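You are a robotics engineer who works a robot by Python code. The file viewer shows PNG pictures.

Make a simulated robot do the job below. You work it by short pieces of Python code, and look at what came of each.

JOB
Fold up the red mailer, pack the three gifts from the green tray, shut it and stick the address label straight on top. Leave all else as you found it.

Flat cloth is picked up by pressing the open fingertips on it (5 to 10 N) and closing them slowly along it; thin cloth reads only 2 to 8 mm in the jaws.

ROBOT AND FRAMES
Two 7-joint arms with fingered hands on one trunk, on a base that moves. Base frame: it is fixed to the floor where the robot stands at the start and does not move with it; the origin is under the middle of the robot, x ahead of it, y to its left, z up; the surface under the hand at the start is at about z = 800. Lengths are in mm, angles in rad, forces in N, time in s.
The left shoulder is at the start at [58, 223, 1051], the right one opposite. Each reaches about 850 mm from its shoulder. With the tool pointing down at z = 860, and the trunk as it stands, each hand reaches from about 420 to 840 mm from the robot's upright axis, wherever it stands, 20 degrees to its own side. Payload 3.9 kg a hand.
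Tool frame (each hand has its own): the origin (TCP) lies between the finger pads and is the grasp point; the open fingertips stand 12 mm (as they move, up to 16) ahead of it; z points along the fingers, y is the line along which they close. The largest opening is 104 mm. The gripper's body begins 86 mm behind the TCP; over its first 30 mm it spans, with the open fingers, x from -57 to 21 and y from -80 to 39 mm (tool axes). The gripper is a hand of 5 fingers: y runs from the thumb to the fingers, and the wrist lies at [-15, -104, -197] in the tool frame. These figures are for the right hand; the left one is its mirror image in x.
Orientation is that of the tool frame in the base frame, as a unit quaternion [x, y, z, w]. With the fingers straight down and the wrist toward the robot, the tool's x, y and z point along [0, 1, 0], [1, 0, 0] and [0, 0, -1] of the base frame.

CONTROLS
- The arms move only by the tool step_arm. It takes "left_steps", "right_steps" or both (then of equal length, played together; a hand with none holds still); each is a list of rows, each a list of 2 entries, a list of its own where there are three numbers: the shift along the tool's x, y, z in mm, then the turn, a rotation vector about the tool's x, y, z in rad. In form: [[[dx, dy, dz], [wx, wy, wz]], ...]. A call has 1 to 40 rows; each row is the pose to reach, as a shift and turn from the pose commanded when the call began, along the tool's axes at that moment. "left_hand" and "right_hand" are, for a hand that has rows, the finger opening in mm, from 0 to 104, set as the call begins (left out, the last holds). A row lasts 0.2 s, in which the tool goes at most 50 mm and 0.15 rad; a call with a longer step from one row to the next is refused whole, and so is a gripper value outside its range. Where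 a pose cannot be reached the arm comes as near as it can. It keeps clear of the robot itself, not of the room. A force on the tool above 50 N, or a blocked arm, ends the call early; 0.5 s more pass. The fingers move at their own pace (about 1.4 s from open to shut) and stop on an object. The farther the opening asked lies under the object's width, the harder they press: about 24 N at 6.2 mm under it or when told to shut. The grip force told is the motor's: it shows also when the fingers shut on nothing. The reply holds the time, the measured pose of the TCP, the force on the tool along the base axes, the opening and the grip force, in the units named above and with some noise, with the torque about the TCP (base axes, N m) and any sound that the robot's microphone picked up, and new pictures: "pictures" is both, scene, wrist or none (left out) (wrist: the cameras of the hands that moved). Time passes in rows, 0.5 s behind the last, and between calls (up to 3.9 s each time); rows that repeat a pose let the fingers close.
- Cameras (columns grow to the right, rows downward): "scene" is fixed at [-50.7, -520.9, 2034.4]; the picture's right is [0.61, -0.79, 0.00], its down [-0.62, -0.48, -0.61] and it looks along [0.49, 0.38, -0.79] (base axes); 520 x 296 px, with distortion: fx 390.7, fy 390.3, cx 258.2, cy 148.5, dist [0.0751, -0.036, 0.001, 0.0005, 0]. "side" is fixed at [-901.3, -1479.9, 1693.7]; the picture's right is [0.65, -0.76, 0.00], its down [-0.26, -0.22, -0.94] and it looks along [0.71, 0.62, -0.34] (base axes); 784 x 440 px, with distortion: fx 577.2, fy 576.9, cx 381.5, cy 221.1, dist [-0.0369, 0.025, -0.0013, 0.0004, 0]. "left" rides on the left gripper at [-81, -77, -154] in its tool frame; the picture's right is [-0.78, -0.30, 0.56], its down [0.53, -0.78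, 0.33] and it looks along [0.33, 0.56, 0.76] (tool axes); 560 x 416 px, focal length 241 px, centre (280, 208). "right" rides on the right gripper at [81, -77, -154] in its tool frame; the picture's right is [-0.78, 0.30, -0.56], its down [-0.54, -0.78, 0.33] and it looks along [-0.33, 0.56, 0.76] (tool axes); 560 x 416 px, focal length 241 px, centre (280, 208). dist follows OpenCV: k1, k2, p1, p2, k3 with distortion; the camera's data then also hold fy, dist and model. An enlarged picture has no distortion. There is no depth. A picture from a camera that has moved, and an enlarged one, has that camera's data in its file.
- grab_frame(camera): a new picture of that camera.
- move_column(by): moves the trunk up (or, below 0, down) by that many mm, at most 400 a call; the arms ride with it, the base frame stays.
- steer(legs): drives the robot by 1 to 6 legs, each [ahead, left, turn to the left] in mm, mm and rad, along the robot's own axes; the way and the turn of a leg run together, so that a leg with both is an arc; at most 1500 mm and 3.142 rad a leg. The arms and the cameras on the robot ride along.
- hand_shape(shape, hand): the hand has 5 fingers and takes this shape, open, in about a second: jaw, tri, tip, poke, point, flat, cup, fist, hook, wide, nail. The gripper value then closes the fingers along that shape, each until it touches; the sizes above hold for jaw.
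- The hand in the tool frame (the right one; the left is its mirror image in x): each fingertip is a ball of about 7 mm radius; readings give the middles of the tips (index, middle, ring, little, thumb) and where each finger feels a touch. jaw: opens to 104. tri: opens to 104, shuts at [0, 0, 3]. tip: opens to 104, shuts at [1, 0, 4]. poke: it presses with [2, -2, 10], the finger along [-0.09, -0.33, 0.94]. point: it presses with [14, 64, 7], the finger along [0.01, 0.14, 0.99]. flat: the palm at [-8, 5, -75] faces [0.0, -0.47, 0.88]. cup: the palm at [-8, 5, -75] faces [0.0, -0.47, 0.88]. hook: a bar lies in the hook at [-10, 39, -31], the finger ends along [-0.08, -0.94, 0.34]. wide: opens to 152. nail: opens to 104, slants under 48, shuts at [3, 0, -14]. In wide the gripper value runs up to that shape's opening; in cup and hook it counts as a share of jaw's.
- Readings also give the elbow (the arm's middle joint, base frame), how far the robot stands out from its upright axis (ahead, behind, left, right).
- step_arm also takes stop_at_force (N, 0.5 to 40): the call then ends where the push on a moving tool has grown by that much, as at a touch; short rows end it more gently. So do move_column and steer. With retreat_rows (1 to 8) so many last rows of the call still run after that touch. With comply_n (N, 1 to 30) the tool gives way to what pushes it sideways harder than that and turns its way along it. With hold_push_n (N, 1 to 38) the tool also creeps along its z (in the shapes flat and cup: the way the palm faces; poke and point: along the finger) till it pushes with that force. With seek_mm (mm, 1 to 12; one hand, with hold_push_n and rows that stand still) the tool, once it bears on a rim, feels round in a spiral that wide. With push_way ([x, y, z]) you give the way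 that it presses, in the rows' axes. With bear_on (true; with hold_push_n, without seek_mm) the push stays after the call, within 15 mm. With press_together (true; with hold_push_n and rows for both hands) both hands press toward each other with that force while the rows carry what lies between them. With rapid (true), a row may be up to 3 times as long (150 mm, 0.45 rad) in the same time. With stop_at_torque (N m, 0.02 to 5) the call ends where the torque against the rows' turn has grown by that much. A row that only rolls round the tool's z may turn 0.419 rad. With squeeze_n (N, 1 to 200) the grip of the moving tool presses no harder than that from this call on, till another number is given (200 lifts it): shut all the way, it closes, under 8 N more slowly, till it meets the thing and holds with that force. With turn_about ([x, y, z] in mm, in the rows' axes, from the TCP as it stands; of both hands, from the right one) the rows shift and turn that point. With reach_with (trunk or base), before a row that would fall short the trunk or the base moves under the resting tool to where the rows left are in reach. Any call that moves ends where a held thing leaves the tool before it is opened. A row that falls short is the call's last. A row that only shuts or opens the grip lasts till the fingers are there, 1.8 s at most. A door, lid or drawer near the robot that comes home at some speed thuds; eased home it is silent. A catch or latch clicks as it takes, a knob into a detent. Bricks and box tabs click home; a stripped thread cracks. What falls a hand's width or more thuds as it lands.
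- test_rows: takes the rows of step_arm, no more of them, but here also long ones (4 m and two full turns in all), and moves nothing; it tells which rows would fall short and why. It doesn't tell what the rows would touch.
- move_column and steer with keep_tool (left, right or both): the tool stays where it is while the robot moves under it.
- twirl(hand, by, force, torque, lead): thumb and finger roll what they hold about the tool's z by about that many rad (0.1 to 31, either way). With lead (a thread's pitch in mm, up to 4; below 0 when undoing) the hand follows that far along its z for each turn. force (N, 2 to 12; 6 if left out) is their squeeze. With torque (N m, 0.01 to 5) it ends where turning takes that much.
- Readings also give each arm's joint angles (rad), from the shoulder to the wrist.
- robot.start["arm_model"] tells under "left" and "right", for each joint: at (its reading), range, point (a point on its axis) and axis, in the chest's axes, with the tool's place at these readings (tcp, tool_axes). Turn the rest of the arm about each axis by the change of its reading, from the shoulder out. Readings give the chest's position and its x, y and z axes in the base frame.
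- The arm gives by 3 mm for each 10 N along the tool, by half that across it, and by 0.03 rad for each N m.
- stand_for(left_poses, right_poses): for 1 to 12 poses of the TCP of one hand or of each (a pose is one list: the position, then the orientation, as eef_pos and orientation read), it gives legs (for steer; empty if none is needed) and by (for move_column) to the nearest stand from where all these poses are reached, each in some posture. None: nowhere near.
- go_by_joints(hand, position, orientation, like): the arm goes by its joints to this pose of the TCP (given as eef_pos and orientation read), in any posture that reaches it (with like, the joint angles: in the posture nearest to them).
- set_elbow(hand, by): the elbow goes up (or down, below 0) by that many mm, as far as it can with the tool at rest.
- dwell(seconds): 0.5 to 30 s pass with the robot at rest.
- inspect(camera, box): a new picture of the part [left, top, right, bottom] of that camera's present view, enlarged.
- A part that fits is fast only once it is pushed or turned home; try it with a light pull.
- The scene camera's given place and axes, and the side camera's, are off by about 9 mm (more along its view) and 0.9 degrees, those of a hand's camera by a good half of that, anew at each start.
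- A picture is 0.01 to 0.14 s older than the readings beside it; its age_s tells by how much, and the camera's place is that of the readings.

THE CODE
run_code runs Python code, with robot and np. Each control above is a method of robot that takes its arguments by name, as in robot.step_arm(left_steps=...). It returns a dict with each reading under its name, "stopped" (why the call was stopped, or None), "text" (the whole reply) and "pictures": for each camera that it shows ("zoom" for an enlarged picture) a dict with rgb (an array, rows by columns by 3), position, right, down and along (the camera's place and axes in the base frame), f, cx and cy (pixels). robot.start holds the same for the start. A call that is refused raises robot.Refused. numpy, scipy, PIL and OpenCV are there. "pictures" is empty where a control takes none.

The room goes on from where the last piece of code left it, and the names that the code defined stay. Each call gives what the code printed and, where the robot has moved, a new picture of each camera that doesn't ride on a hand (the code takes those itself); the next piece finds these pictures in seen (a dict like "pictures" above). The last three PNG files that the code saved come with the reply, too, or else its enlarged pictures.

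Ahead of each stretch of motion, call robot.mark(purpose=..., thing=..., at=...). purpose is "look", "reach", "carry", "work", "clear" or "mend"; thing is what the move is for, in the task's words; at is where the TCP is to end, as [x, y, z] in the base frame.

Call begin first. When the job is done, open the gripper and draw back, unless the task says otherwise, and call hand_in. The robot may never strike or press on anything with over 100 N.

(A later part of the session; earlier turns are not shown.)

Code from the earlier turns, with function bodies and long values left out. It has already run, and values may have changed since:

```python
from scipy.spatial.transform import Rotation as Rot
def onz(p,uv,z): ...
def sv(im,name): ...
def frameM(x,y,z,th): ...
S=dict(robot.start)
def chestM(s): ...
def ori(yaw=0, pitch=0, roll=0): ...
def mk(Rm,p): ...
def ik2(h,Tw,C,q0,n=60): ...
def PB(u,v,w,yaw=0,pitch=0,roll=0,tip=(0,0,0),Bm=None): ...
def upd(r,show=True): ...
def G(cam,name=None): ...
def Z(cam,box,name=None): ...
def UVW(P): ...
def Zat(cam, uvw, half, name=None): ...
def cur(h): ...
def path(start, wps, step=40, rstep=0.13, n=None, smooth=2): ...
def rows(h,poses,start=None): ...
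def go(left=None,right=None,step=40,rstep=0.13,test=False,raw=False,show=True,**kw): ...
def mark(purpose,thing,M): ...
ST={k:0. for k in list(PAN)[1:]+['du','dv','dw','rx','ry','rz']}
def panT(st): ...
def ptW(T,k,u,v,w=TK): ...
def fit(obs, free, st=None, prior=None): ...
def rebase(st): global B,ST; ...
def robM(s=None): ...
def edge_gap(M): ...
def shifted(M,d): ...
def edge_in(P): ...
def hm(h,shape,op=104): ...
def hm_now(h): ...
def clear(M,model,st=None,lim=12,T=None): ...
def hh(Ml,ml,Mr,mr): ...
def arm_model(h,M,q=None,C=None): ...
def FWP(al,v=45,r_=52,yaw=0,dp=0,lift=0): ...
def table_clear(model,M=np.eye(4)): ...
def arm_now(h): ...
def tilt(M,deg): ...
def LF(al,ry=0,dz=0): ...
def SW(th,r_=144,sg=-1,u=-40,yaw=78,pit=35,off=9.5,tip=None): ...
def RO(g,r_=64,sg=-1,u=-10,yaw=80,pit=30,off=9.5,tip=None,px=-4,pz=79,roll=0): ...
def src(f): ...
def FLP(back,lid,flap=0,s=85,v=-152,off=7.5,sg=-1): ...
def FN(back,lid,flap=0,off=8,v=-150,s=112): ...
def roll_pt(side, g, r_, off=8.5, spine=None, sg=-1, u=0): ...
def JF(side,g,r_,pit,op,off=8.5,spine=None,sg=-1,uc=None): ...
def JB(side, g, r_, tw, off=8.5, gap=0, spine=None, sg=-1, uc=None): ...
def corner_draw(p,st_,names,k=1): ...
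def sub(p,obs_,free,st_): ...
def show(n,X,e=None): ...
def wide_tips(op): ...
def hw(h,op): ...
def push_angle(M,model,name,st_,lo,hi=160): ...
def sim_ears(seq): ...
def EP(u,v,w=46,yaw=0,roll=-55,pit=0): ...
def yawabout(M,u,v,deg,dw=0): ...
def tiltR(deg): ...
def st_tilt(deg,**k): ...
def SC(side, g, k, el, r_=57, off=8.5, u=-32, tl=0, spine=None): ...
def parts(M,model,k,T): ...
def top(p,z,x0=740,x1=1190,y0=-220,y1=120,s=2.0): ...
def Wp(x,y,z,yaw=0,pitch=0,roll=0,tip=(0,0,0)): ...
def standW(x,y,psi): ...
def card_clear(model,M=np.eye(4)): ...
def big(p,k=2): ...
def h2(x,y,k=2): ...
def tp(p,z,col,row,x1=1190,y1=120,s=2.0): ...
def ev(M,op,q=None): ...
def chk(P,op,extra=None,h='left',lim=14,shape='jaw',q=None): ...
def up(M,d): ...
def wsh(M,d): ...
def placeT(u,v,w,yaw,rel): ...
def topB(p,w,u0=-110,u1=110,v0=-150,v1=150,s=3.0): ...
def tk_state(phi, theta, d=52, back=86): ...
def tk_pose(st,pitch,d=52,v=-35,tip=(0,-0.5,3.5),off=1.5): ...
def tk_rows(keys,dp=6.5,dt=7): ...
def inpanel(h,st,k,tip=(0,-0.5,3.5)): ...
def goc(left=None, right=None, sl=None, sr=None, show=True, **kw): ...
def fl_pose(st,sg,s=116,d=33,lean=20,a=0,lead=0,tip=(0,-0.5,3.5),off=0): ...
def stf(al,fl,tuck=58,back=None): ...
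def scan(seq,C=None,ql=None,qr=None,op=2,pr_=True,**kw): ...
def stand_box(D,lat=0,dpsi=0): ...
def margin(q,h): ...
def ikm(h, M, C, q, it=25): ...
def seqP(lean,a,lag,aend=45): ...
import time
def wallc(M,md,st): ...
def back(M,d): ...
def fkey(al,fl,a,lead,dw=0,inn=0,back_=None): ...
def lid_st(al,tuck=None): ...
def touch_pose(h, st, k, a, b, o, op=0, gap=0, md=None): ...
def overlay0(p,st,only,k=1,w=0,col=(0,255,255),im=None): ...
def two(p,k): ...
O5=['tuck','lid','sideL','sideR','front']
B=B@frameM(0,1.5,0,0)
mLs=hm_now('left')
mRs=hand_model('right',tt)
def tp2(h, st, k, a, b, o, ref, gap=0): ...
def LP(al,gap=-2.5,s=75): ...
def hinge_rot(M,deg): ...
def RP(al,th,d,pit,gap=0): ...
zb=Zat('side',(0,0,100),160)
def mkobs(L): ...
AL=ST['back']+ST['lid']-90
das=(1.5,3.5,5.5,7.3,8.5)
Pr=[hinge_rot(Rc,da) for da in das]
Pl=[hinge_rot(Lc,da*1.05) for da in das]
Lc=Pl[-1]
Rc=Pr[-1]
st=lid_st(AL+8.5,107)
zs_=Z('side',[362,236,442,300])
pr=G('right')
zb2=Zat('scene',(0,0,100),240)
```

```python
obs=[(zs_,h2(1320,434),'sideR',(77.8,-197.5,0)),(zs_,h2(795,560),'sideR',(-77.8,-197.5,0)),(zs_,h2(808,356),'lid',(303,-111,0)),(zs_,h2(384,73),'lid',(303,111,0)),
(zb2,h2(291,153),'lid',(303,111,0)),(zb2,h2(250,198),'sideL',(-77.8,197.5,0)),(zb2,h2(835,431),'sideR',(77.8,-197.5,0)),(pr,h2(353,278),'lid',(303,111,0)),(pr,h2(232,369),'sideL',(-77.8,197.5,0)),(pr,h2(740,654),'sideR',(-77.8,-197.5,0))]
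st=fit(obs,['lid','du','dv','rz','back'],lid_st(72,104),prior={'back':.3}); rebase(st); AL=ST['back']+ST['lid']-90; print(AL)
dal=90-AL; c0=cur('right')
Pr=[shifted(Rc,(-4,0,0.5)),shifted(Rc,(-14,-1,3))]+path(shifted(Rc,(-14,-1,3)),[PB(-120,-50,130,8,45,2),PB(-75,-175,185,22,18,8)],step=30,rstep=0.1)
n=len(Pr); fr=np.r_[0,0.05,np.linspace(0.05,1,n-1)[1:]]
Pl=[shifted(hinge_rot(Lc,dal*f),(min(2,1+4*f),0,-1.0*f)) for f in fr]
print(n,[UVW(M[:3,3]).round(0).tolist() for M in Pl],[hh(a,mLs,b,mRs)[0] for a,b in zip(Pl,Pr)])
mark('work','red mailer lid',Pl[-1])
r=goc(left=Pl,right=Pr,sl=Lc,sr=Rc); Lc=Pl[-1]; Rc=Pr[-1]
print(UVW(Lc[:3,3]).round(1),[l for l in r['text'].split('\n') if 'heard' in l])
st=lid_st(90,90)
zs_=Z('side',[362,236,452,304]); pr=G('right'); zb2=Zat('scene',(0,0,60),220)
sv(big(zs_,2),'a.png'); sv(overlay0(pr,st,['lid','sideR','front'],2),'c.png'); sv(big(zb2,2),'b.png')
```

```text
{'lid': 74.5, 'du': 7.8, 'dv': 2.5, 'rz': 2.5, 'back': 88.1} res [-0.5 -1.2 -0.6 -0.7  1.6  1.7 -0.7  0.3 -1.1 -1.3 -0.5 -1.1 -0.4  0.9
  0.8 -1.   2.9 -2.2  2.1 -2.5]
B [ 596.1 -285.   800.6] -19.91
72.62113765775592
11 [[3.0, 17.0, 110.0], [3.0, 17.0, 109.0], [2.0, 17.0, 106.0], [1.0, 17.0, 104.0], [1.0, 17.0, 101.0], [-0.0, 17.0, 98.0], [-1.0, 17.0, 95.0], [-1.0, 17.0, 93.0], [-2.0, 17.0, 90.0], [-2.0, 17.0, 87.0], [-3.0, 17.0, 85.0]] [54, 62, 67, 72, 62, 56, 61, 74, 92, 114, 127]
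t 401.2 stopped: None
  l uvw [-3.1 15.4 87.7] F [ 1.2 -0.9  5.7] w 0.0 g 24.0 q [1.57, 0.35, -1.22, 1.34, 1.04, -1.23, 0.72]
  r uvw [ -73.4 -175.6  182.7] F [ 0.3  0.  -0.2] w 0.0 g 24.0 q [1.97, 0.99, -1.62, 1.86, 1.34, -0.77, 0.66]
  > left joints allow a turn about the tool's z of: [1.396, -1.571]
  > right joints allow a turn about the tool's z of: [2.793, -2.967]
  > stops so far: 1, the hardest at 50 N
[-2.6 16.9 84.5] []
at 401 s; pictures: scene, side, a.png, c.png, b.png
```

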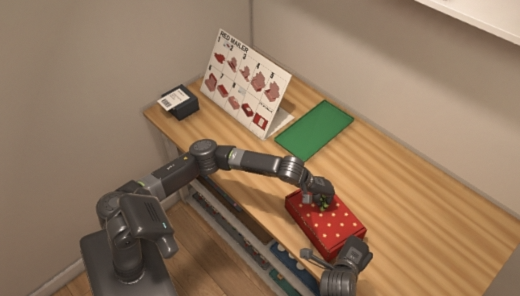

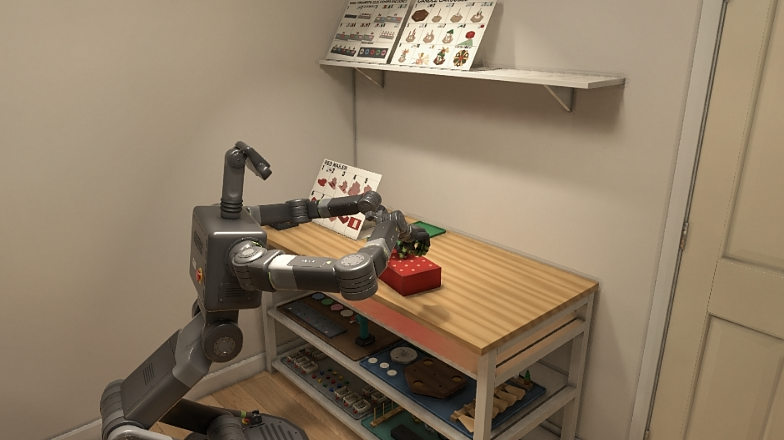

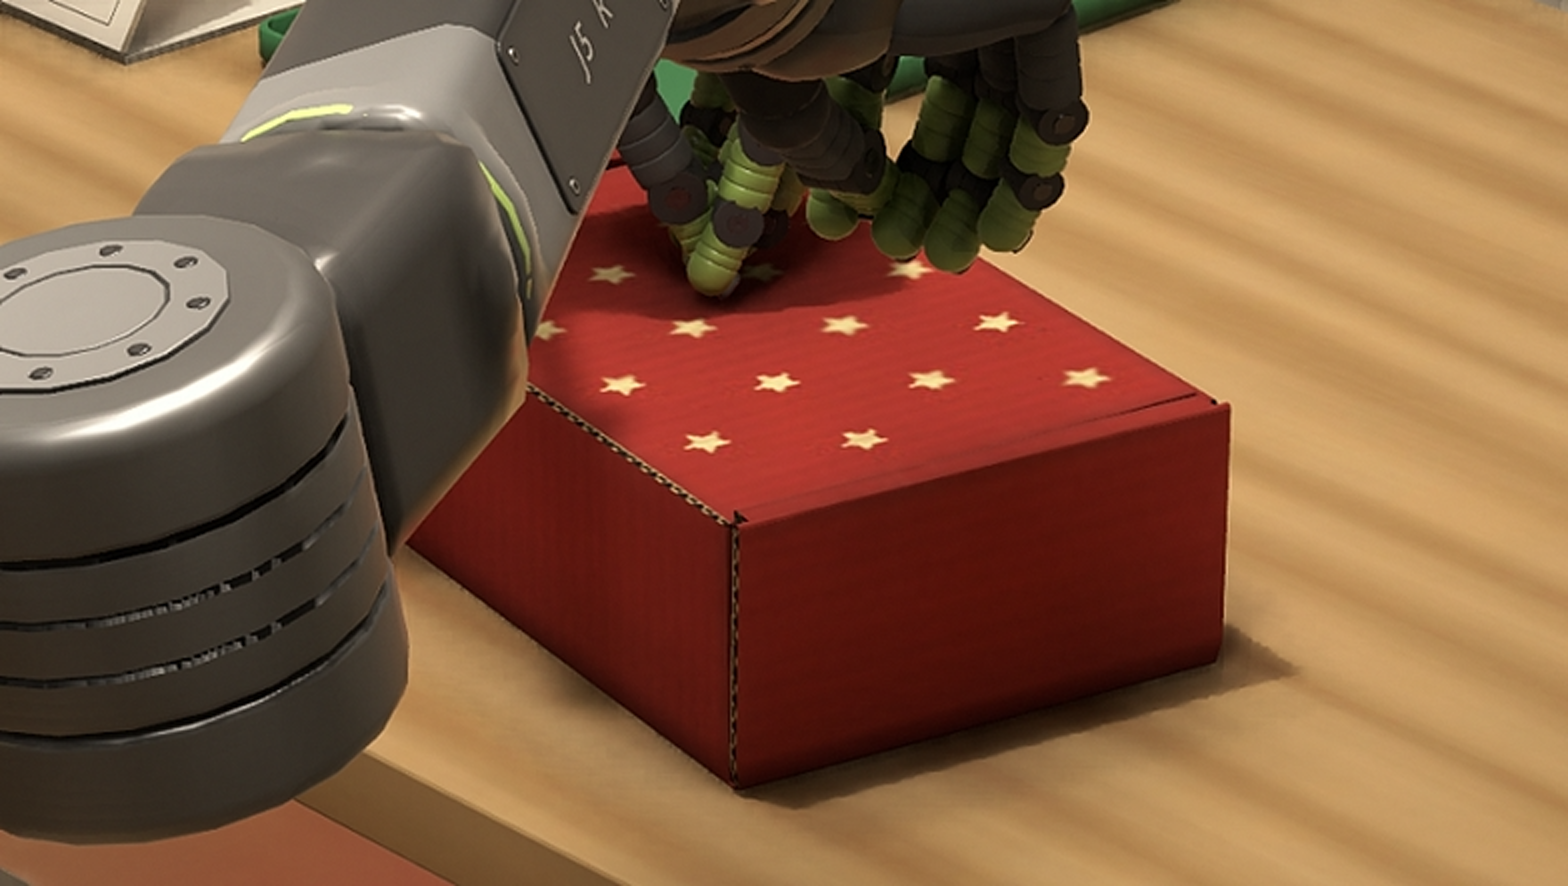

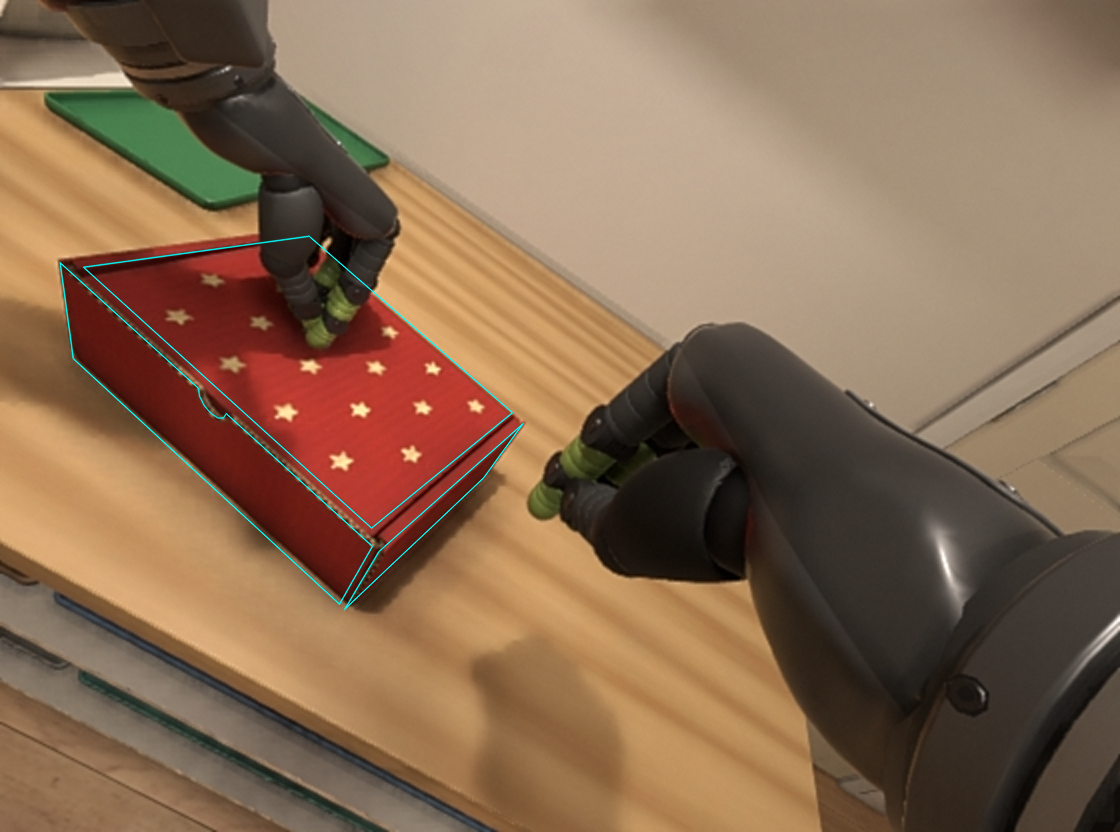

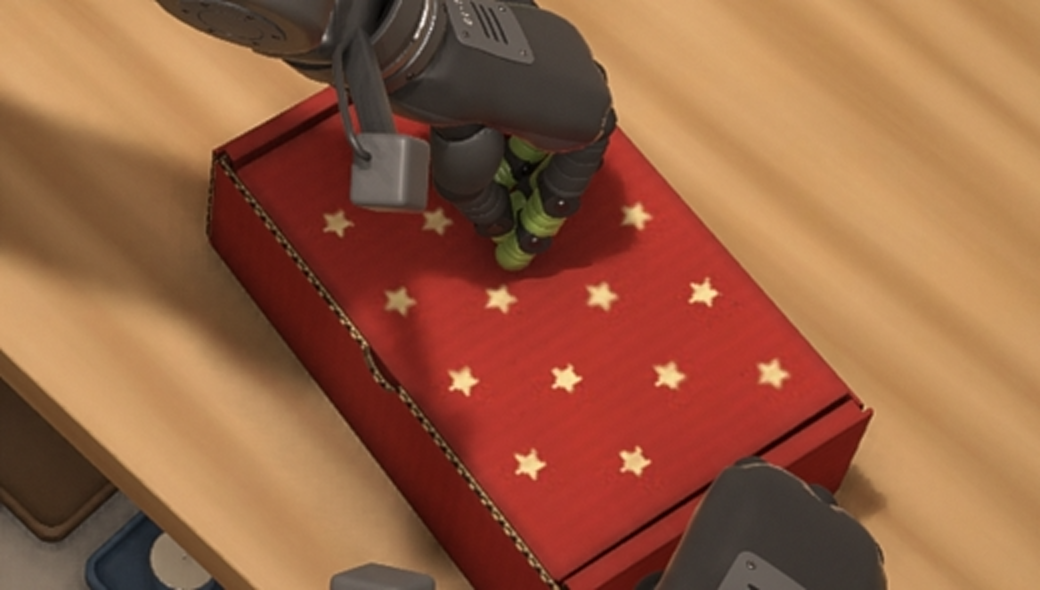

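```python
Pl=[up(Lc,-2),up(Lc,-4),up(Lc,-6),up(Lc,-8)]
mark('work','red mailer lid',Pl[-1])
r=goc(left=Pl,sl=Lc,stop_at_force=5)
print(r['text'])
zs_=Z('side',[362,236,452,304]); zr=Z('right',[20,100,300,308])
sv(big(zs_,2),'a.png'); sv(big(zr,2),'c.png')
```

```text
t 402.5 stopped: stopped in row 4 (left hand): the force on the tool changed by as much as was asked; the commanded pose now lies on the row's line, as far along as the tool got
  l uvw [-2.3 16.1 87.3] F [-1.1  0.3  2.2] w 0.0 g 23.5 q [1.57, 0.35, -1.22, 1.33, 1.04, -1.23, 0.72]
  r uvw [ -73.2 -175.5  182.6] F [0.5 0.6 0. ] w 0.0 g 23.9 q [1.97, 0.99, -1.62, 1.86, 1.34, -0.77, 0.66]
  > left joints allow a turn about the tool's z of: [1.396, -1.571]
  > stops so far: 1, the hardest at 50 N
  > stopped in row 4 (left hand): the force on the tool changed by as much as was asked; the commanded pose now lies on the row's line, as far along as the tool got
t: 402.5
left_eef_pos: [599.4, -269.0, 887.9]
left_orientation: [0.897, 0.436, -0.061, 0.03]
left_force: [-0.9, 0.6, 2.2]
left_moment: [0.05, -0.01, -0.01]
left_gripper_width: 0.0
left_grip_force: 23.5
left_shape: wide
left_fingertips: [[-6.8, 1.1, 3.6], [10.8, 3.8, 2.8], [28.8, 2.9, -0.1], [42.7, 6.3, -11.6], [2.4, 4.5, -0.3]]
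left_joint angles: [1.571, 0.349, -1.218, 1.333, 1.044, -1.232, 0.719]
left_elbow: [450.9, 107.9, 1013.2]
right_eef_pos: [467.5, -425.0, 983.2]
right_orientation: [0.691, 0.702, 0.163, 0.057]
right_force: [0.7, 0.4, 0.0]
right_moment: [0.01, 0.02, 0.03]
right_gripper_width: 0.0
right_grip_force: 23.9
right_shape: jaw
right_fingertips: [[6.7, 0.5, 3.3], [-10.8, 3.9, 3.0], [-27.4, 3.9, -0.7], [-42.5, 4.8, -12.1], [-0.8, 9.2, -3.0]]
right_joint angles: [1.97, 0.993, -1.625, 1.857, 1.342, -0.771, 0.661]
right_elbow: [27.3, -587.3, 1102.0]
left joints allow a turn about the tool's z of: [1.396, -1.571]
trunk travel left (down, up): [-180.0, 211.0]
robot x, y, heading: [-8.2, -40.4, -0.393]
stands out: [701.0, 422.0, 394.0, 556.0]
chest position: [7.0, -48.4, 1062.2]
chest axes: [[0.9105, -0.3808, -0.1612], [0.386, 0.9225, 0.001], [0.1483, -0.0631, 0.9869]]
stops so far: 1, the hardest at 50 N
stopped in row 4 (left hand): the force on the tool changed by as much as was asked; the commanded pose now lies on the row's line, as far along as the tool got
at 403 s; pictures: scene, side, a.png, c.png
```

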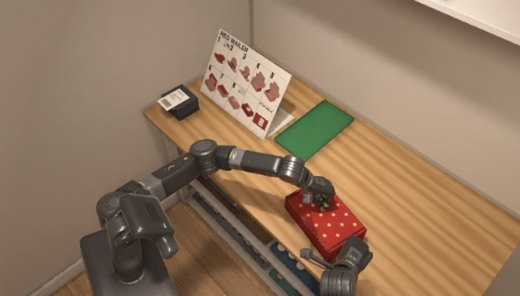

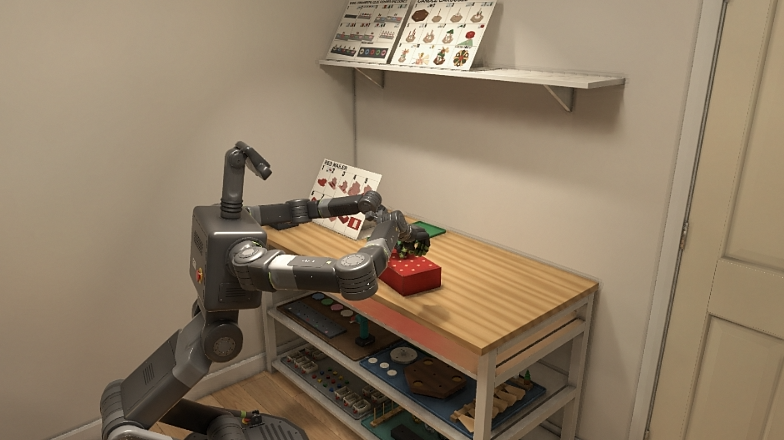

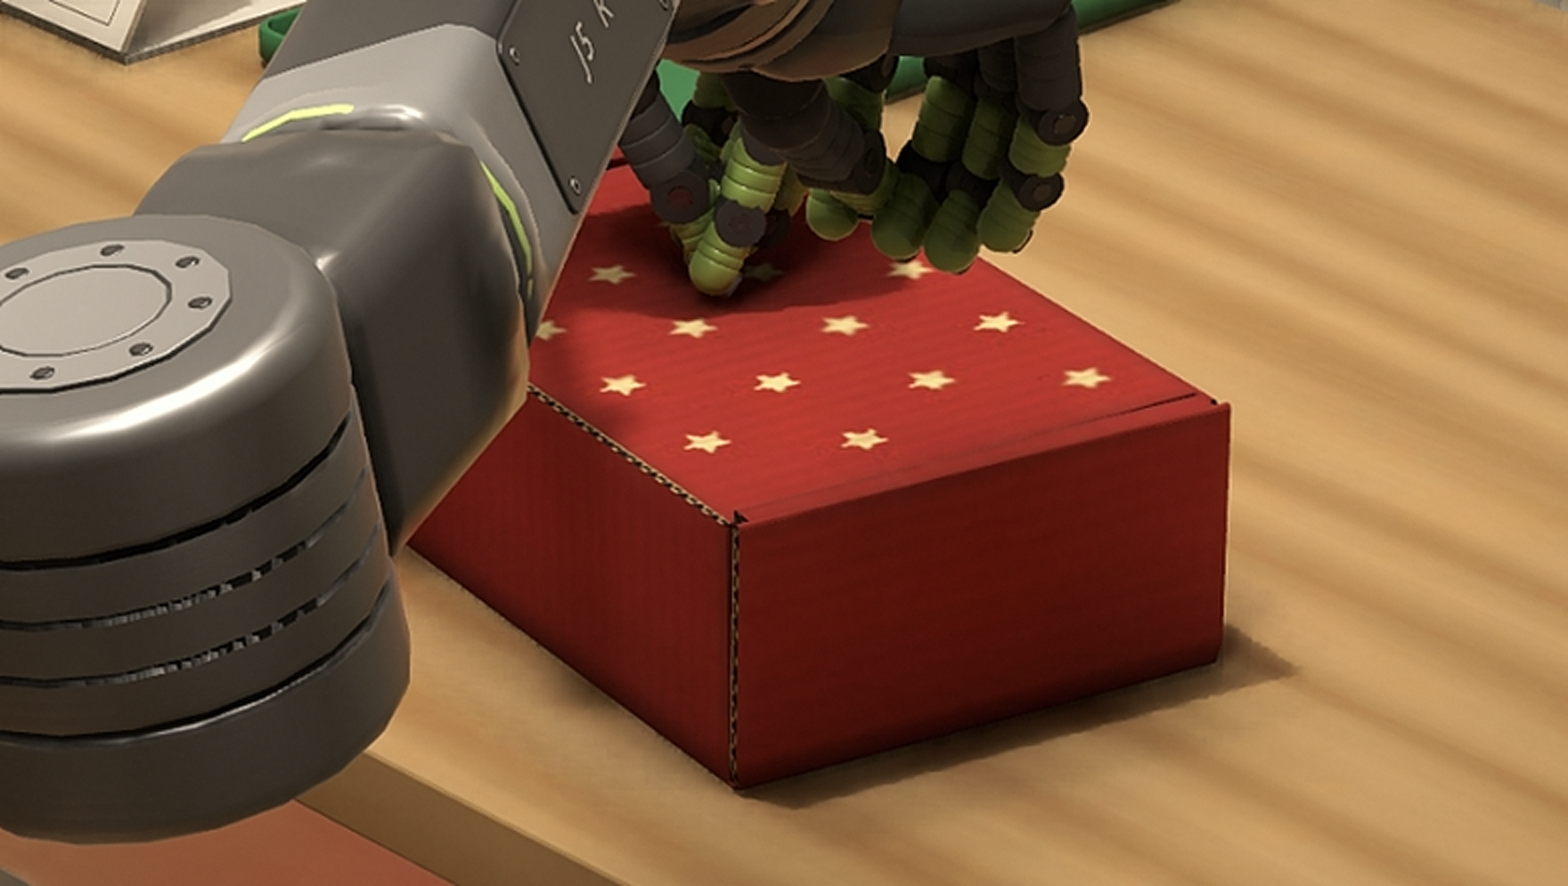

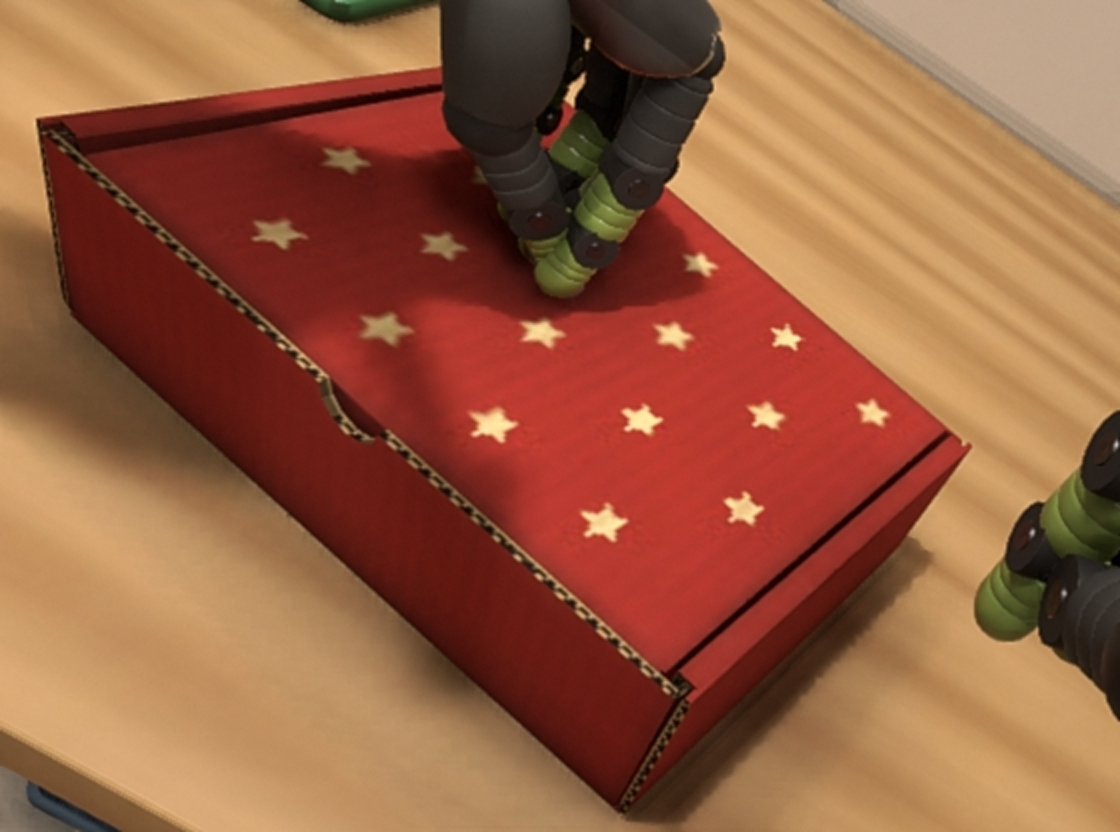

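```python
zl1=Z('scene',[145,75,215,125]); ZT=800.6
for b_,t_ in(((513,545),(478,408)),((748,403),(724,264))):
    Pb=onz(zl1,h2(*b_),ZT); zz=np.arange(830,900,.5); d=[np.linalg.norm((onz(zl1,h2(*t_),z)-Pb)[:2]) for z in zz]; print(Pb.round(1),zz[np.argmin(d)],round(min(d),1))
for zt in(866,870,874):
    C4=[onz(zl1,h2(*p_),zt) for p_ in((511,161),(629,267),(366,419),(249,305))]
    print(zt,[c[:2].round(1).tolist() for c in C4],[round(np.linalg.norm(C4[i]-C4[(i+1)%4]),1) for i in range(4)])
print('top',[onz(zl1,h2(*p_),870)[:2].round(1).tolist() for p_ in((478,408),(724,264),(541,106),(298,243),(459,396),(441,406),(290,263))])
print('table corner',onz(zl1,h2(82,435),ZT).round(1),'edge',onz(zl1,h2(240,588),ZT).round(1),'left edge',onz(zl1,h2(660,85),ZT).round(1))
sv(top(zl1,870,x0=480,x1=780,y0=340,y1=600,s=3),'t1.png')
zd=Z('side',[240,185,320,240]); sv(big(zd,1),'a.png')
```

```text
[628.7 460.3 800.6] 872.5 0.9
[734.6 443.1 800.6] 872.5 0.0
866 [[729.4, 549.5], [716.3, 474.7], [603.2, 493.4], [616.6, 569.2]] [np.float64(75.9), np.float64(114.6), np.float64(77.0), np.float64(114.5)]
870 [[726.7, 545.9], [713.7, 471.3], [601.0, 490.0], [614.3, 565.5]] [np.float64(75.7), np.float64(114.2), np.float64(76.7), np.float64(114.1)]
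874 [[724.1, 542.2], [711.1, 467.9], [598.7, 486.5], [612.1, 561.8]] [np.float64(75.4), np.float64(113.9), np.float64(76.5), np.float64(113.7)]
top [[629.4, 462.7], [736.3, 445.2], [755.0, 558.8], [647.5, 575.6], [629.4, 472.3], [621.9, 473.8], [638.5, 570.1]]
table corner [568.  627.3 800.6] edge [552.2 523.  800.6] left edge [841.  594.2 800.6]
at 403 s; pictures: t1.png, a.png
```

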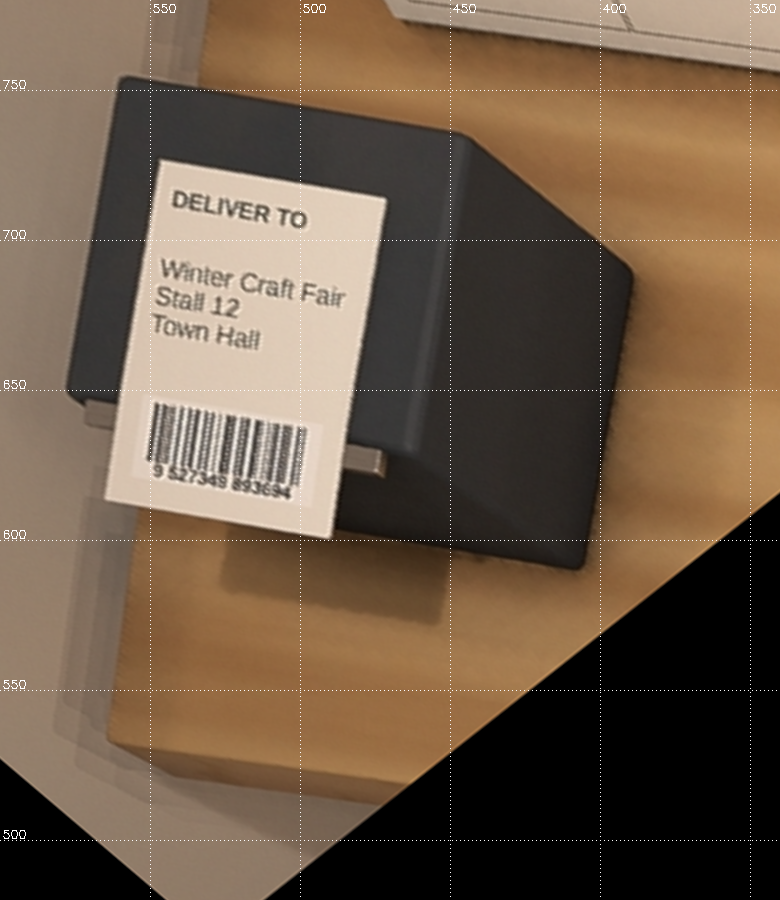

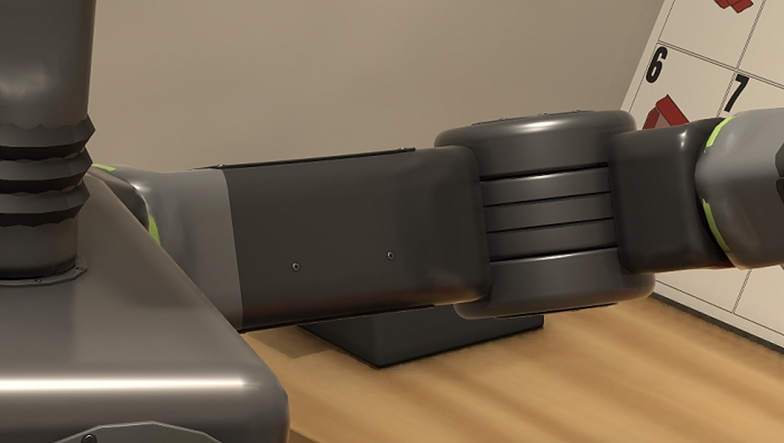

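```python
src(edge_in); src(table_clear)
LN=np.array([605.4,524.2,873.5]); LYAW=-9.7; ld=np.array([np.cos(np.radians(LYAW)),np.sin(np.radians(LYAW)),0])
def wall_clear(model,M=np.eye(4)):
    P=model[0]@M[:3,:3].T+M[:3,3]; d_=np.array([841-568,594.2-627.3]); d_/=np.linalg.norm(d_); nn=np.array([d_[1],-d_[0]])
    d=(P[:,:2]-[568,627.3])@nn-model[1]; i=d.argmin(); return round(float(d[i])),model[2][i]
GLb=Wp(*(LN+ld*11),LYAW,88,0,tip=(0,0,3)); HLb=wsh(GLb,-ld*50+[0,0,4])
c0=cur('left')
Pl=[up(c0,5),up(c0,22)]+path(up(c0,22),[Wp(600,-190,950,-28,14,-6),Wp(595,120,960,-8,52,0),Wp(560,400,915,-6,80,0),HLb],step=46,rstep=0.12)
md=hm('left','jaw',40); q=np.array(S['left_joint angles'])
for i,M in enumerate(Pl+[GLb]):
    am,q,e=arm_model('left',M,q)
    if i%3==0 or i>len(Pl)-2: print(i,M[:3,3].round(0),round(e),np.round(q,1),'wall',wall_clear(md,M),wall_clear(am),'table',table_clear(md,M),table_clear(am),'card',card_clear(md,M)[0],'elbow',am[0][am[2].index('elbow')].round(0))
r=robot.test_rows(left_steps=rows('left',Pl+[GLb])); print(r['text'])
```

```text
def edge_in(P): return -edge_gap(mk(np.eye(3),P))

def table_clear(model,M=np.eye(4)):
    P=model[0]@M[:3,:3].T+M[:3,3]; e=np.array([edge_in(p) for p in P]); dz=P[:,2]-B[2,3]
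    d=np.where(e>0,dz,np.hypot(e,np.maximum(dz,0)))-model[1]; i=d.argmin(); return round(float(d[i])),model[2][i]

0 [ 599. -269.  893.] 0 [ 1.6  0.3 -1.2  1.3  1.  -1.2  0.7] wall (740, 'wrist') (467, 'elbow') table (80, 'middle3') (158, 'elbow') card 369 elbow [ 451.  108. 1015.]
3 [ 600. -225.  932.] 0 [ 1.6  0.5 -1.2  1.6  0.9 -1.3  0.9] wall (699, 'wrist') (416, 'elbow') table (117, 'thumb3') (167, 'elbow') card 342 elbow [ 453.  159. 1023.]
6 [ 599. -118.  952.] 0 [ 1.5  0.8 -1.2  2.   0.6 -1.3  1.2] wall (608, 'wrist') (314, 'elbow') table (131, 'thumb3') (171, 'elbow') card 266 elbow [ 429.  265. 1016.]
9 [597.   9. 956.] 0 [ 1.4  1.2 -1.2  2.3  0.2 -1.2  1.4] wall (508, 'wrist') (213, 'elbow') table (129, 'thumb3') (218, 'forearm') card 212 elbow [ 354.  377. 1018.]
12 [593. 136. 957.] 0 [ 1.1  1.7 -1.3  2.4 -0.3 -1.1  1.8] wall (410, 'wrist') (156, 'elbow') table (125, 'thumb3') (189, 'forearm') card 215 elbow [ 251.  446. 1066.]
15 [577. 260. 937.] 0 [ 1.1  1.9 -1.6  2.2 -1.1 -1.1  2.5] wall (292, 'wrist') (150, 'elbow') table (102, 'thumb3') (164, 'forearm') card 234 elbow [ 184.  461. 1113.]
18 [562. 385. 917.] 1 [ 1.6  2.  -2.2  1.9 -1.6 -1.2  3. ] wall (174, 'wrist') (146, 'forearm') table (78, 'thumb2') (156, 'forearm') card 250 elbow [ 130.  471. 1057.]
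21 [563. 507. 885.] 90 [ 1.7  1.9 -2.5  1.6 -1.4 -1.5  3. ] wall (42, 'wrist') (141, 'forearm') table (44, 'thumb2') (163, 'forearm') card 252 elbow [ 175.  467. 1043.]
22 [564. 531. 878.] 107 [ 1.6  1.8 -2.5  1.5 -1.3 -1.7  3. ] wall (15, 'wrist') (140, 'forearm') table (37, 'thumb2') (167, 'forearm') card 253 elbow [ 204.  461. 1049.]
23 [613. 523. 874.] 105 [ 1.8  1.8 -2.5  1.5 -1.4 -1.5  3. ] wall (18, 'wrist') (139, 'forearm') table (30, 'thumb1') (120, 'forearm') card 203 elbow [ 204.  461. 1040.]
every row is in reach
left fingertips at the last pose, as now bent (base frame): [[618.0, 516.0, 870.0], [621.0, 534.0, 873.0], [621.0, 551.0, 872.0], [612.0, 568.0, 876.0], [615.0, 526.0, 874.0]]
at 403 s; pictures: scene, side
```

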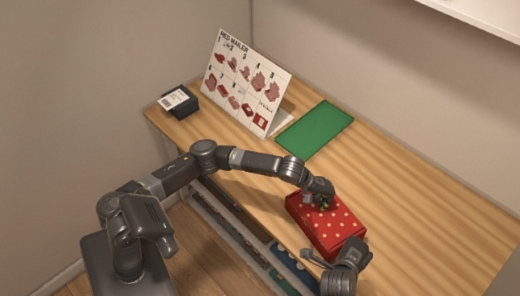

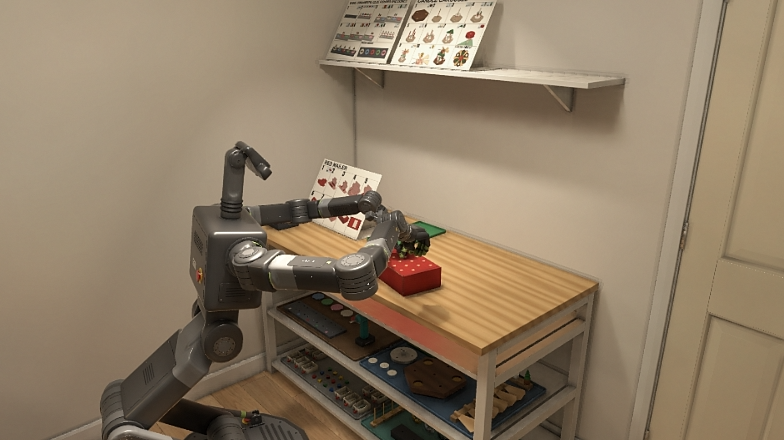

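```python
zw=Z('scene',[0,190,180,293]); sv(big(zw,2),'a.png')
zw2=Z('side',[0,330,290,440]); sv(zw2['rgb'],'b.png')
C=chestM(S)
def lab_hand(Lf,psi,tilt=0,dep=11,tipz=3):
    # Lf: frame at the middle of the label's near edge (x along the label, z up)
    return Lf@mk(ori(psi,90+tilt,0),np.array([dep,0,0])-ori(psi,90+tilt,0)@np.array([0,0,tipz]))
LF0=frameM(*LN,np.radians(LYAW))
def lab_place(slope,gap=0,du=0):
    far=np.array([57+du,0,78+gap]); Rm=Rot.from_euler('y',slope,degrees=True).as_matrix(); return B@mk(Rm,far-Rm@np.array([114.,0,0]))
rng=np.random.default_rng(0)
for psi in(0,10,20,30):
    o=[]
    for M in(lab_hand(LF0,psi,-3),lab_hand(lab_place(20),psi,-3)):
        best=None
        for q0_ in([1.0,1.2,-1.0,1.8,-.8,-1,2],[.6,.8,-.8,1.8,-1,-.6,1.5],[1.4,.3,-1.4,1.8,0,-1.4,1.4],[0.6,1.0,-1.5,1.6,-1.4,-1.0,2.6]):
            q,e=ikm('left',M,C,np.array(q0_,float),40)
            if e<1 and (best is None or margin(q,'left')>best[0]): best=(margin(q,'left'),q)
        if best: am=arm_model('left',M,best[1])[0]; o.append((round(best[0],2),np.round(best[1],1).tolist(),am[0][am[2].index('elbow')].round(0).tolist(),wall_clear(md,M)[0],table_clear(am)[0]))
        else: o.append(None)
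    print(psi,o)
```

```text
0 [None, (np.float64(0.67), [1.0, 0.3, -1.3, 1.8, -0.9, -1.3, 1.4], [382.0, 118.0, 851.0], 772, 64)]
10 [None, (np.float64(0.54), [1.0, 0.2, -1.2, 1.7, -1.0, -1.5, 1.3], [368.0, 82.0, 842.0], 807, 69)]
20 [None, (np.float64(0.45), [1.0, 0.0, -1.2, 1.6, -1.1, -1.6, 1.2], [350.0, 47.0, 835.0], 843, 80)]
30 [(np.float64(0.03), [-0.7, 1.6, -0.2, 1.4, -1.0, -1.6, 3.0], [258.0, 443.0, 1036.0], 61, 87), (np.float64(0.32), [0.9, -0.1, -1.1, 1.4, -1.2, -1.6, 1.1], [325.0, 12.0, 830.0], 854, 91)]
at 403 s; pictures: a.png, b.png
```

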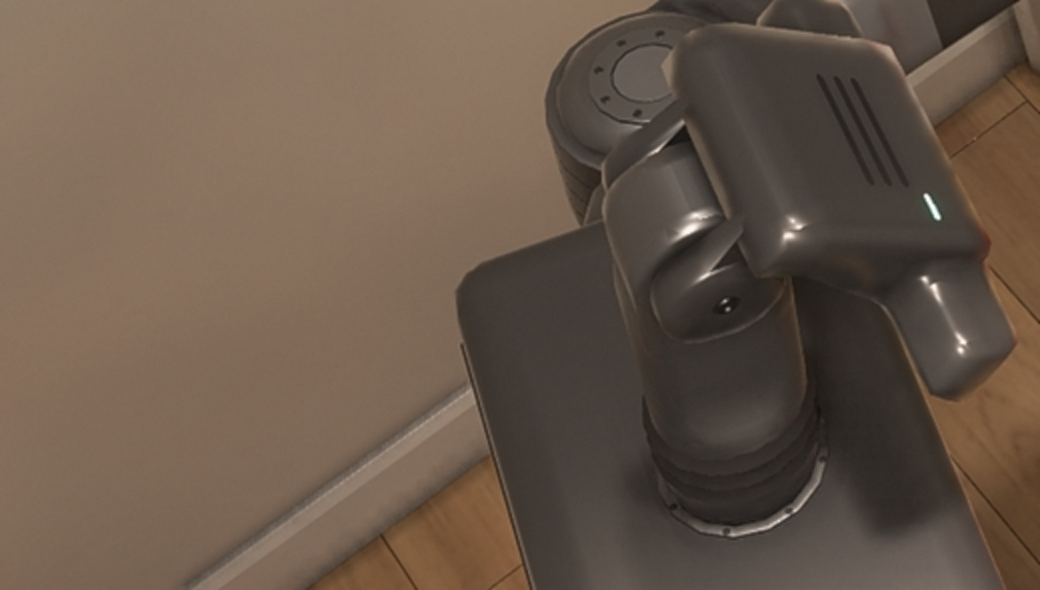

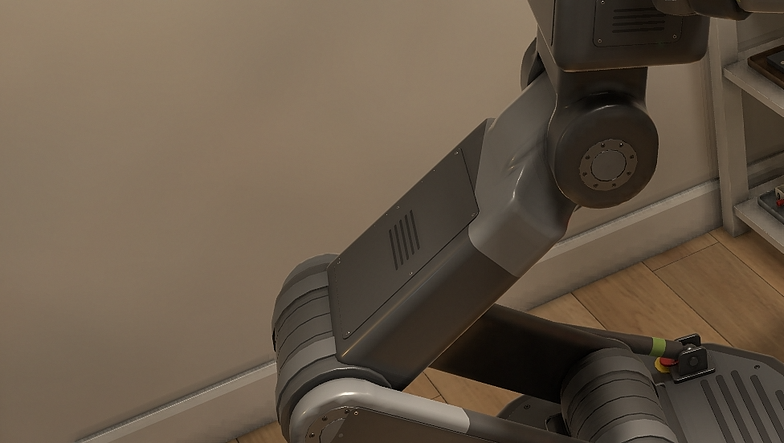

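```python
print([onz(zw,h2(*p_),0).round(0).tolist() for p_ in((320,585),(490,457),(1020,68))],[onz(zw2,p_,0).round(0).tolist() for p_ in((240,438),(540,305),(715,230))])
Crel=np.linalg.inv(robM())@chestM(S)
PRESS=PB(35,0,90,25,5,10)
t0=time.time(); res=[]
for x_ in(-100,-40,20):
  for y_ in(-20,60,140):
    for ps_ in(-10,0,10):
        Mst=standW(x_,y_,ps_); C=Mst@Crel; ms=[]
        for h,M,q0s in(('left',lab_hand(LF0,10,-8),([.8,1.0,-1.0,1.8,-.8,-1,2],)),('left',lab_hand(lab_place(20),10,-8),([1.0,.2,-1.2,1.7,-1,-1.5,1.3],)),('right',PRESS,([1.7,.6,-1.2,1.3,1.3,-1.1,.7],))):
            q,e=ikm(h,M,C,np.array(q0s[0],float),25); ms.append(round(float(margin(q,h)),2) if e<1 else -round(e))
        res.append((min(ms),x_,y_,ps_,ms,round(edge_gap(Mst))))
for r_ in sorted(res,reverse=True)[:12]: print(r_)
print(time.time()-t0)
```

```text
[[-164.0, 727.0, -0.0], [4.0, 706.0, 0.0], [610.0, 620.0, 0.0]] [[-241.0, 741.0, 0.0], [256.0, 677.0, 0.0], [605.0, 625.0, 0.0]]
(0.04, 20, 60, -10, [0.09, 0.04, 1.0], 466)
(0.03, -40, 60, -10, [0.05, 0.03, 0.99], 526)
(-28, 20, -20, 0, [-28, 0.11, 0.84], 455)
(-28, -100, 60, -10, [-9, -28, 0.35], 585)
(-43, -40, -20, 0, [-43, 0.1, 1.0], 514)
(-43, -40, -20, -10, [-43, 0.29, 0.95], 514)
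(-53, -100, -20, -10, [-53, 0.28, 0.64], 574)
(-64, -100, -20, 0, [-64, 0.04, 0.98], 574)
(-71, 20, -20, -10, [-71, 0.27, 0.98], 455)
(-78, -40, -20, 10, [-53, -78, 0.95], 514)
(-79, 20, -20, 10, [-36, -79, 0.69], 455)
(-107, -100, -20, 10, [-82, -107, 1.02], 574)
14.644370555877686
at 403 s; pictures: none, as the robot has not moved
```

```python
t0=time.time(); res=[]
for x_ in(-80,0):
  for y_ in(120,200,270):
    for ps_ in(-20,-10,0):
        Mst=standW(x_,y_,ps_); C=Mst@Crel; M=lab_hand(LF0,8,-5)
        q,e=ikm('left',M,C,np.array([1.0,.8,-1.2,1.8,-.9,-1,2.]),25); am=arm_model('left',M,q,C)[0]
        res.append((round(float(margin(q,'left')),2) if e<1 else -round(e),x_,y_,ps_,np.round(q,1).tolist(),am[0][am[2].index('elbow')].round(0).tolist(),wall_clear(am)[0],table_clear(am)[0]))
for r_ in sorted(res,reverse=True): print(r_)
print(S['stands out'],robot.start.get('stands out'))
p=lambda M:[float(v) for v in np.r_[M[:3,3],Rot.from_matrix(M[:3,:3]).as_quat()]]
print(robot.stand_for(left_poses=[p(lab_hand(LF0,8,-5)),p(lab_hand(lab_place(20),8,-5))])['text'])
```

```text
(0.67, 0, 270, 0, [0.9, 0.9, -1.3, 1.7, -1.4, -1.2, 2.3], [200.0, 736.0, 893.0], -126, 109)
(0.67, 0, 270, -10, [0.7, 1.1, -1.2, 1.8, -1.4, -1.3, 2.3], [232.0, 746.0, 928.0], -139, 109)
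(0.56, -80, 270, -10, [0.9, 1.0, -1.2, 1.5, -1.4, -1.2, 2.4], [189.0, 713.0, 910.0], -101, 109)
(0.53, -80, 270, 0, [1.0, 0.7, -1.3, 1.4, -1.5, -1.0, 2.5], [167.0, 697.0, 887.0], -82, 109)
(0.53, -80, 270, -20, [0.7, 1.2, -1.2, 1.6, -1.3, -1.3, 2.5], [221.0, 716.0, 951.0], -109, 109)
(0.47, 0, 270, -20, [0.6, 1.3, -1.2, 1.9, -1.3, -1.5, 2.4], [277.0, 740.0, 977.0], -139, 109)
(0.47, 0, 200, 0, [0.8, 1.0, -1.2, 1.6, -1.5, -1.1, 2.5], [177.0, 691.0, 916.0], -78, 109)
(0.46, 0, 200, -10, [0.7, 1.3, -1.2, 1.7, -1.4, -1.3, 2.5], [211.0, 698.0, 958.0], -89, 109)
(0.39, 0, 200, -20, [0.5, 1.5, -1.3, 1.8, -1.3, -1.6, 2.6], [262.0, 685.0, 1012.0], -82, 109)
(0.37, -80, 200, -10, [0.8, 1.1, -1.2, 1.5, -1.4, -1.1, 2.6], [171.0, 666.0, 930.0], -53, 109)
(0.34, -80, 200, 0, [1.0, 0.8, -1.2, 1.3, -1.6, -1.0, 2.7], [150.0, 652.0, 902.0], -36, 109)
(0.33, -80, 200, -20, [0.7, 1.3, -1.2, 1.6, -1.3, -1.3, 2.7], [205.0, 665.0, 976.0], -56, 109)
(0.22, 0, 120, 0, [0.8, 1.1, -1.2, 1.5, -1.6, -1.1, 2.8], [159.0, 628.0, 937.0], -14, 109)
(0.21, 0, 120, -10, [0.6, 1.4, -1.2, 1.6, -1.5, -1.3, 2.8], [195.0, 631.0, 984.0], -21, 109)
(0.14, 0, 120, -20, [0.5, 1.6, -1.3, 1.7, -1.3, -1.6, 2.9], [252.0, 612.0, 1037.0], -8, 109)
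(0.12, -80, 120, -10, [0.8, 1.2, -1.2, 1.3, -1.5, -1.1, 2.9], [157.0, 601.0, 946.0], 13, 109)
(0.09, -80, 120, 0, [1.0, 0.9, -1.3, 1.2, -1.6, -1.0, 2.9], [142.0, 590.0, 924.0], 25, 109)
(0.09, -80, 120, -20, [0.5, 1.4, -1.0, 1.4, -1.4, -1.3, 2.9], [189.0, 597.0, 989.0], 14, 109)
[701.0, 422.0, 394.0, 556.0] [589.0, 423.0, 545.0, 467.0]
legs: []
by: -100.0
at 403 s; pictures: scene, side
```

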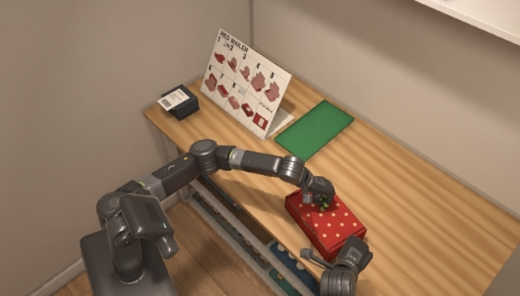

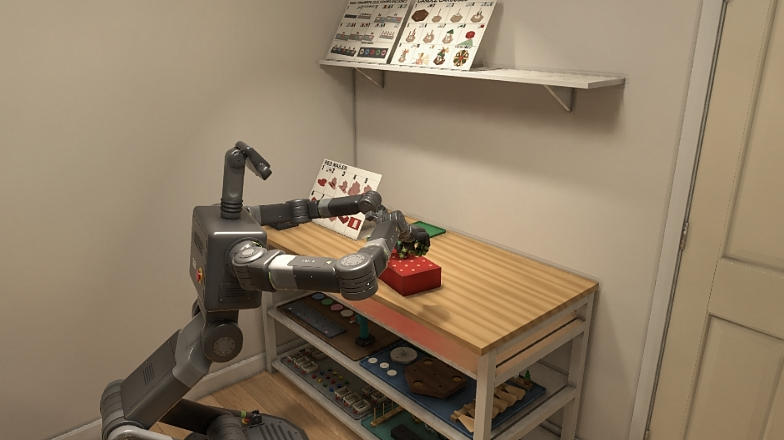

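```python
C=chestM(S); t0=time.time()
seeds={'neg':[0.2,1.5,-0.9,1.5,-1.2,-1.3,2.8],'pos':[1.3,1.6,-1.9,1.5,1.5,1.2,0.0]}
seedsP={'neg':[1.0,.2,-1.2,1.7,-1,-1.5,1.3],'pos':[1.5,.3,-1.5,1.7,2.3,1.3,-1.5]}
for psi in(0,15,30,45):
  for tilt in(-3,-20):
    o=[]
    for M,sd in((lab_hand(LF0,psi,tilt),seeds),(lab_hand(lab_place(20),psi,-3),seedsP)):
        for k,q0_ in sd.items():
            q,e=ik2('left',M,C,np.array(q0_),200); q,e=ikm('left',M,C,q,20); am=arm_model('left',M,q)[0]
            o.append((k,round(float(margin(q,'left')),2) if e<1 else -round(e),np.round(q,1).tolist()))
    print(psi,tilt,wall_clear(md,lab_hand(LF0,psi,tilt))[0],o)
print(time.time()-t0)
```

```text
0 -3 17 [('neg', -104, [1.8, 1.8, -2.5, 1.5, -1.4, -1.4, 3.0]), ('pos', 0.3, [0.8, 1.5, -1.9, 0.9, 1.9, 1.7, 0.5]), ('neg', 0.68, [1.0, 0.3, -1.2, 1.8, -0.9, -1.3, 1.4]), ('pos', 0.52, [1.1, 0.3, -1.4, 1.8, 2.3, 1.4, -1.6])]
0 -20 17 [('neg', -95, [2.0, 1.9, -2.5, 1.5, -1.4, -1.0, 3.0]), ('pos', 0.57, [1.1, 1.7, -2.0, 1.1, 1.6, 1.3, 0.5]), ('neg', 0.68, [1.0, 0.3, -1.2, 1.8, -0.9, -1.3, 1.4]), ('pos', 0.52, [1.1, 0.3, -1.4, 1.8, 2.3, 1.4, -1.6])]
15 -3 54 [('neg', -46, [1.9, 1.8, -2.5, 1.5, -1.3, -1.4, 3.0]), ('pos', 0.35, [0.9, 1.5, -2.0, 1.2, 2.0, 1.7, 0.2]), ('neg', 0.5, [1.0, 0.1, -1.2, 1.6, -1.0, -1.5, 1.2]), ('pos', 0.44, [1.0, 0.1, -1.3, 1.6, 2.2, 1.6, -1.9])]
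15 -20 51 [('neg', -40, [2.3, 2.1, -2.5, 1.5, -1.6, -0.7, 3.0]), ('pos', 0.61, [1.1, 1.8, -2.0, 1.4, 1.9, 1.2, 0.1]), ('neg', 0.5, [1.0, 0.1, -1.2, 1.6, -1.0, -1.5, 1.2]), ('pos', 0.44, [1.0, 0.1, -1.3, 1.6, 2.2, 1.6, -1.9])]
30 -3 61 [('neg', 0.03, [-0.7, 1.6, -0.2, 1.4, -1.0, -1.6, 3.0]), ('pos', 0.34, [1.0, 1.6, -2.0, 1.4, 2.2, 1.7, -0.2]), ('neg', 0.32, [0.9, -0.1, -1.1, 1.4, -1.2, -1.6, 1.1]), ('pos', 0.34, [1.0, -0.1, -1.2, 1.4, 2.0, 1.6, -2.0])]
30 -20 57 [('neg', 0.11, [0.8, 1.8, -1.7, 1.6, -0.9, -1.3, 2.9]), ('pos', 0.61, [1.2, 1.8, -2.0, 1.6, 2.2, 1.3, -0.3]), ('neg', 0.32, [0.9, -0.1, -1.1, 1.4, -1.2, -1.6, 1.1]), ('pos', 0.34, [1.0, -0.1, -1.2, 1.4, 2.0, 1.6, -2.0])]
45 -3 71 [('neg', 0.3, [0.1, 1.5, -0.9, 1.4, -0.8, -1.7, 2.7]), ('pos', 0.26, [1.1, 1.5, -1.9, 1.4, 2.4, 1.7, -0.4]), ('neg', 0.16, [1.0, -0.2, -1.1, 1.1, -1.3, -1.7, 1.1]), ('pos', 0.16, [1.0, -0.2, -1.1, 1.1, 1.8, 1.7, -2.0])]
45 -20 65 [('neg', 0.33, [0.3, 1.7, -1.1, 1.7, -0.6, -1.5, 2.7]), ('pos', 0.4, [1.3, 1.7, -2.0, 1.7, 2.5, 1.4, -0.6]), ('neg', 0.16, [1.0, -0.2, -1.1, 1.1, -1.3, -1.7, 1.1]), ('pos', 0.16, [1.0, -0.2, -1.1, 1.1, 1.8, 1.7, -2.0])]
4.205036878585815
at 403 s; pictures: none, as the robot has not moved
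```

```python
c0=cur('left'); U1=shifted(c0,(-3,14,48))
mark('clear','red mailer lid',U1)
r=go(left=[up(c0,4),up(c0,14),shifted(c0,(-1,5,32)),U1],raw=True)
r=upd(robot.hand_shape(shape='tri',hand='left')); print(S['left_fingertips'])
zs_=Z('side',[362,236,452,304]); zr=Z('right',[20,100,300,308])
sv(big(zs_,2),'a.png'); sv(big(zr,2),'c.png')
```

```text
t 403.8 stopped: None
  l uvw [ -6.1  30.8 135.6] F [-0.7  1.   0.6] w 0.0 g 24.0 q [1.63, 0.38, -1.17, 1.35, 1.1, -1.31, 0.69]
  r uvw [ -73.2 -175.6  182.7] F [-0.6  0.6  0.3] w 0.0 g 23.4 q [1.97, 0.99, -1.62, 1.86, 1.34, -0.77, 0.66]
  > left joints allow a turn about the tool's z of: [1.396, -1.571]
  > stops so far: 1, the hardest at 50 N
t 405.0 stopped: None
  l uvw [ -5.4  30.1 134.3] F [-0.9 -0.7  0.9] w 98.3 g 0.1 q [1.63, 0.38, -1.17, 1.35, 1.1, -1.31, 0.7]
  r uvw [ -73.3 -175.6  182.7] F [-0.1 -0.3  1.1] w 0.0 g 24.0 q [1.97, 0.99, -1.62, 1.86, 1.34, -0.77, 0.66]
  > stops so far: 1, the hardest at 50 N
[[-9.5, 50.7, 5.2], [9.2, 55.2, 4.8], [24.4, -7.9, -53.2], [36.2, -9.2, -59.0], [-0.6, -53.0, 3.2]]
at 405 s; pictures: scene, side, a.png, c.png
```

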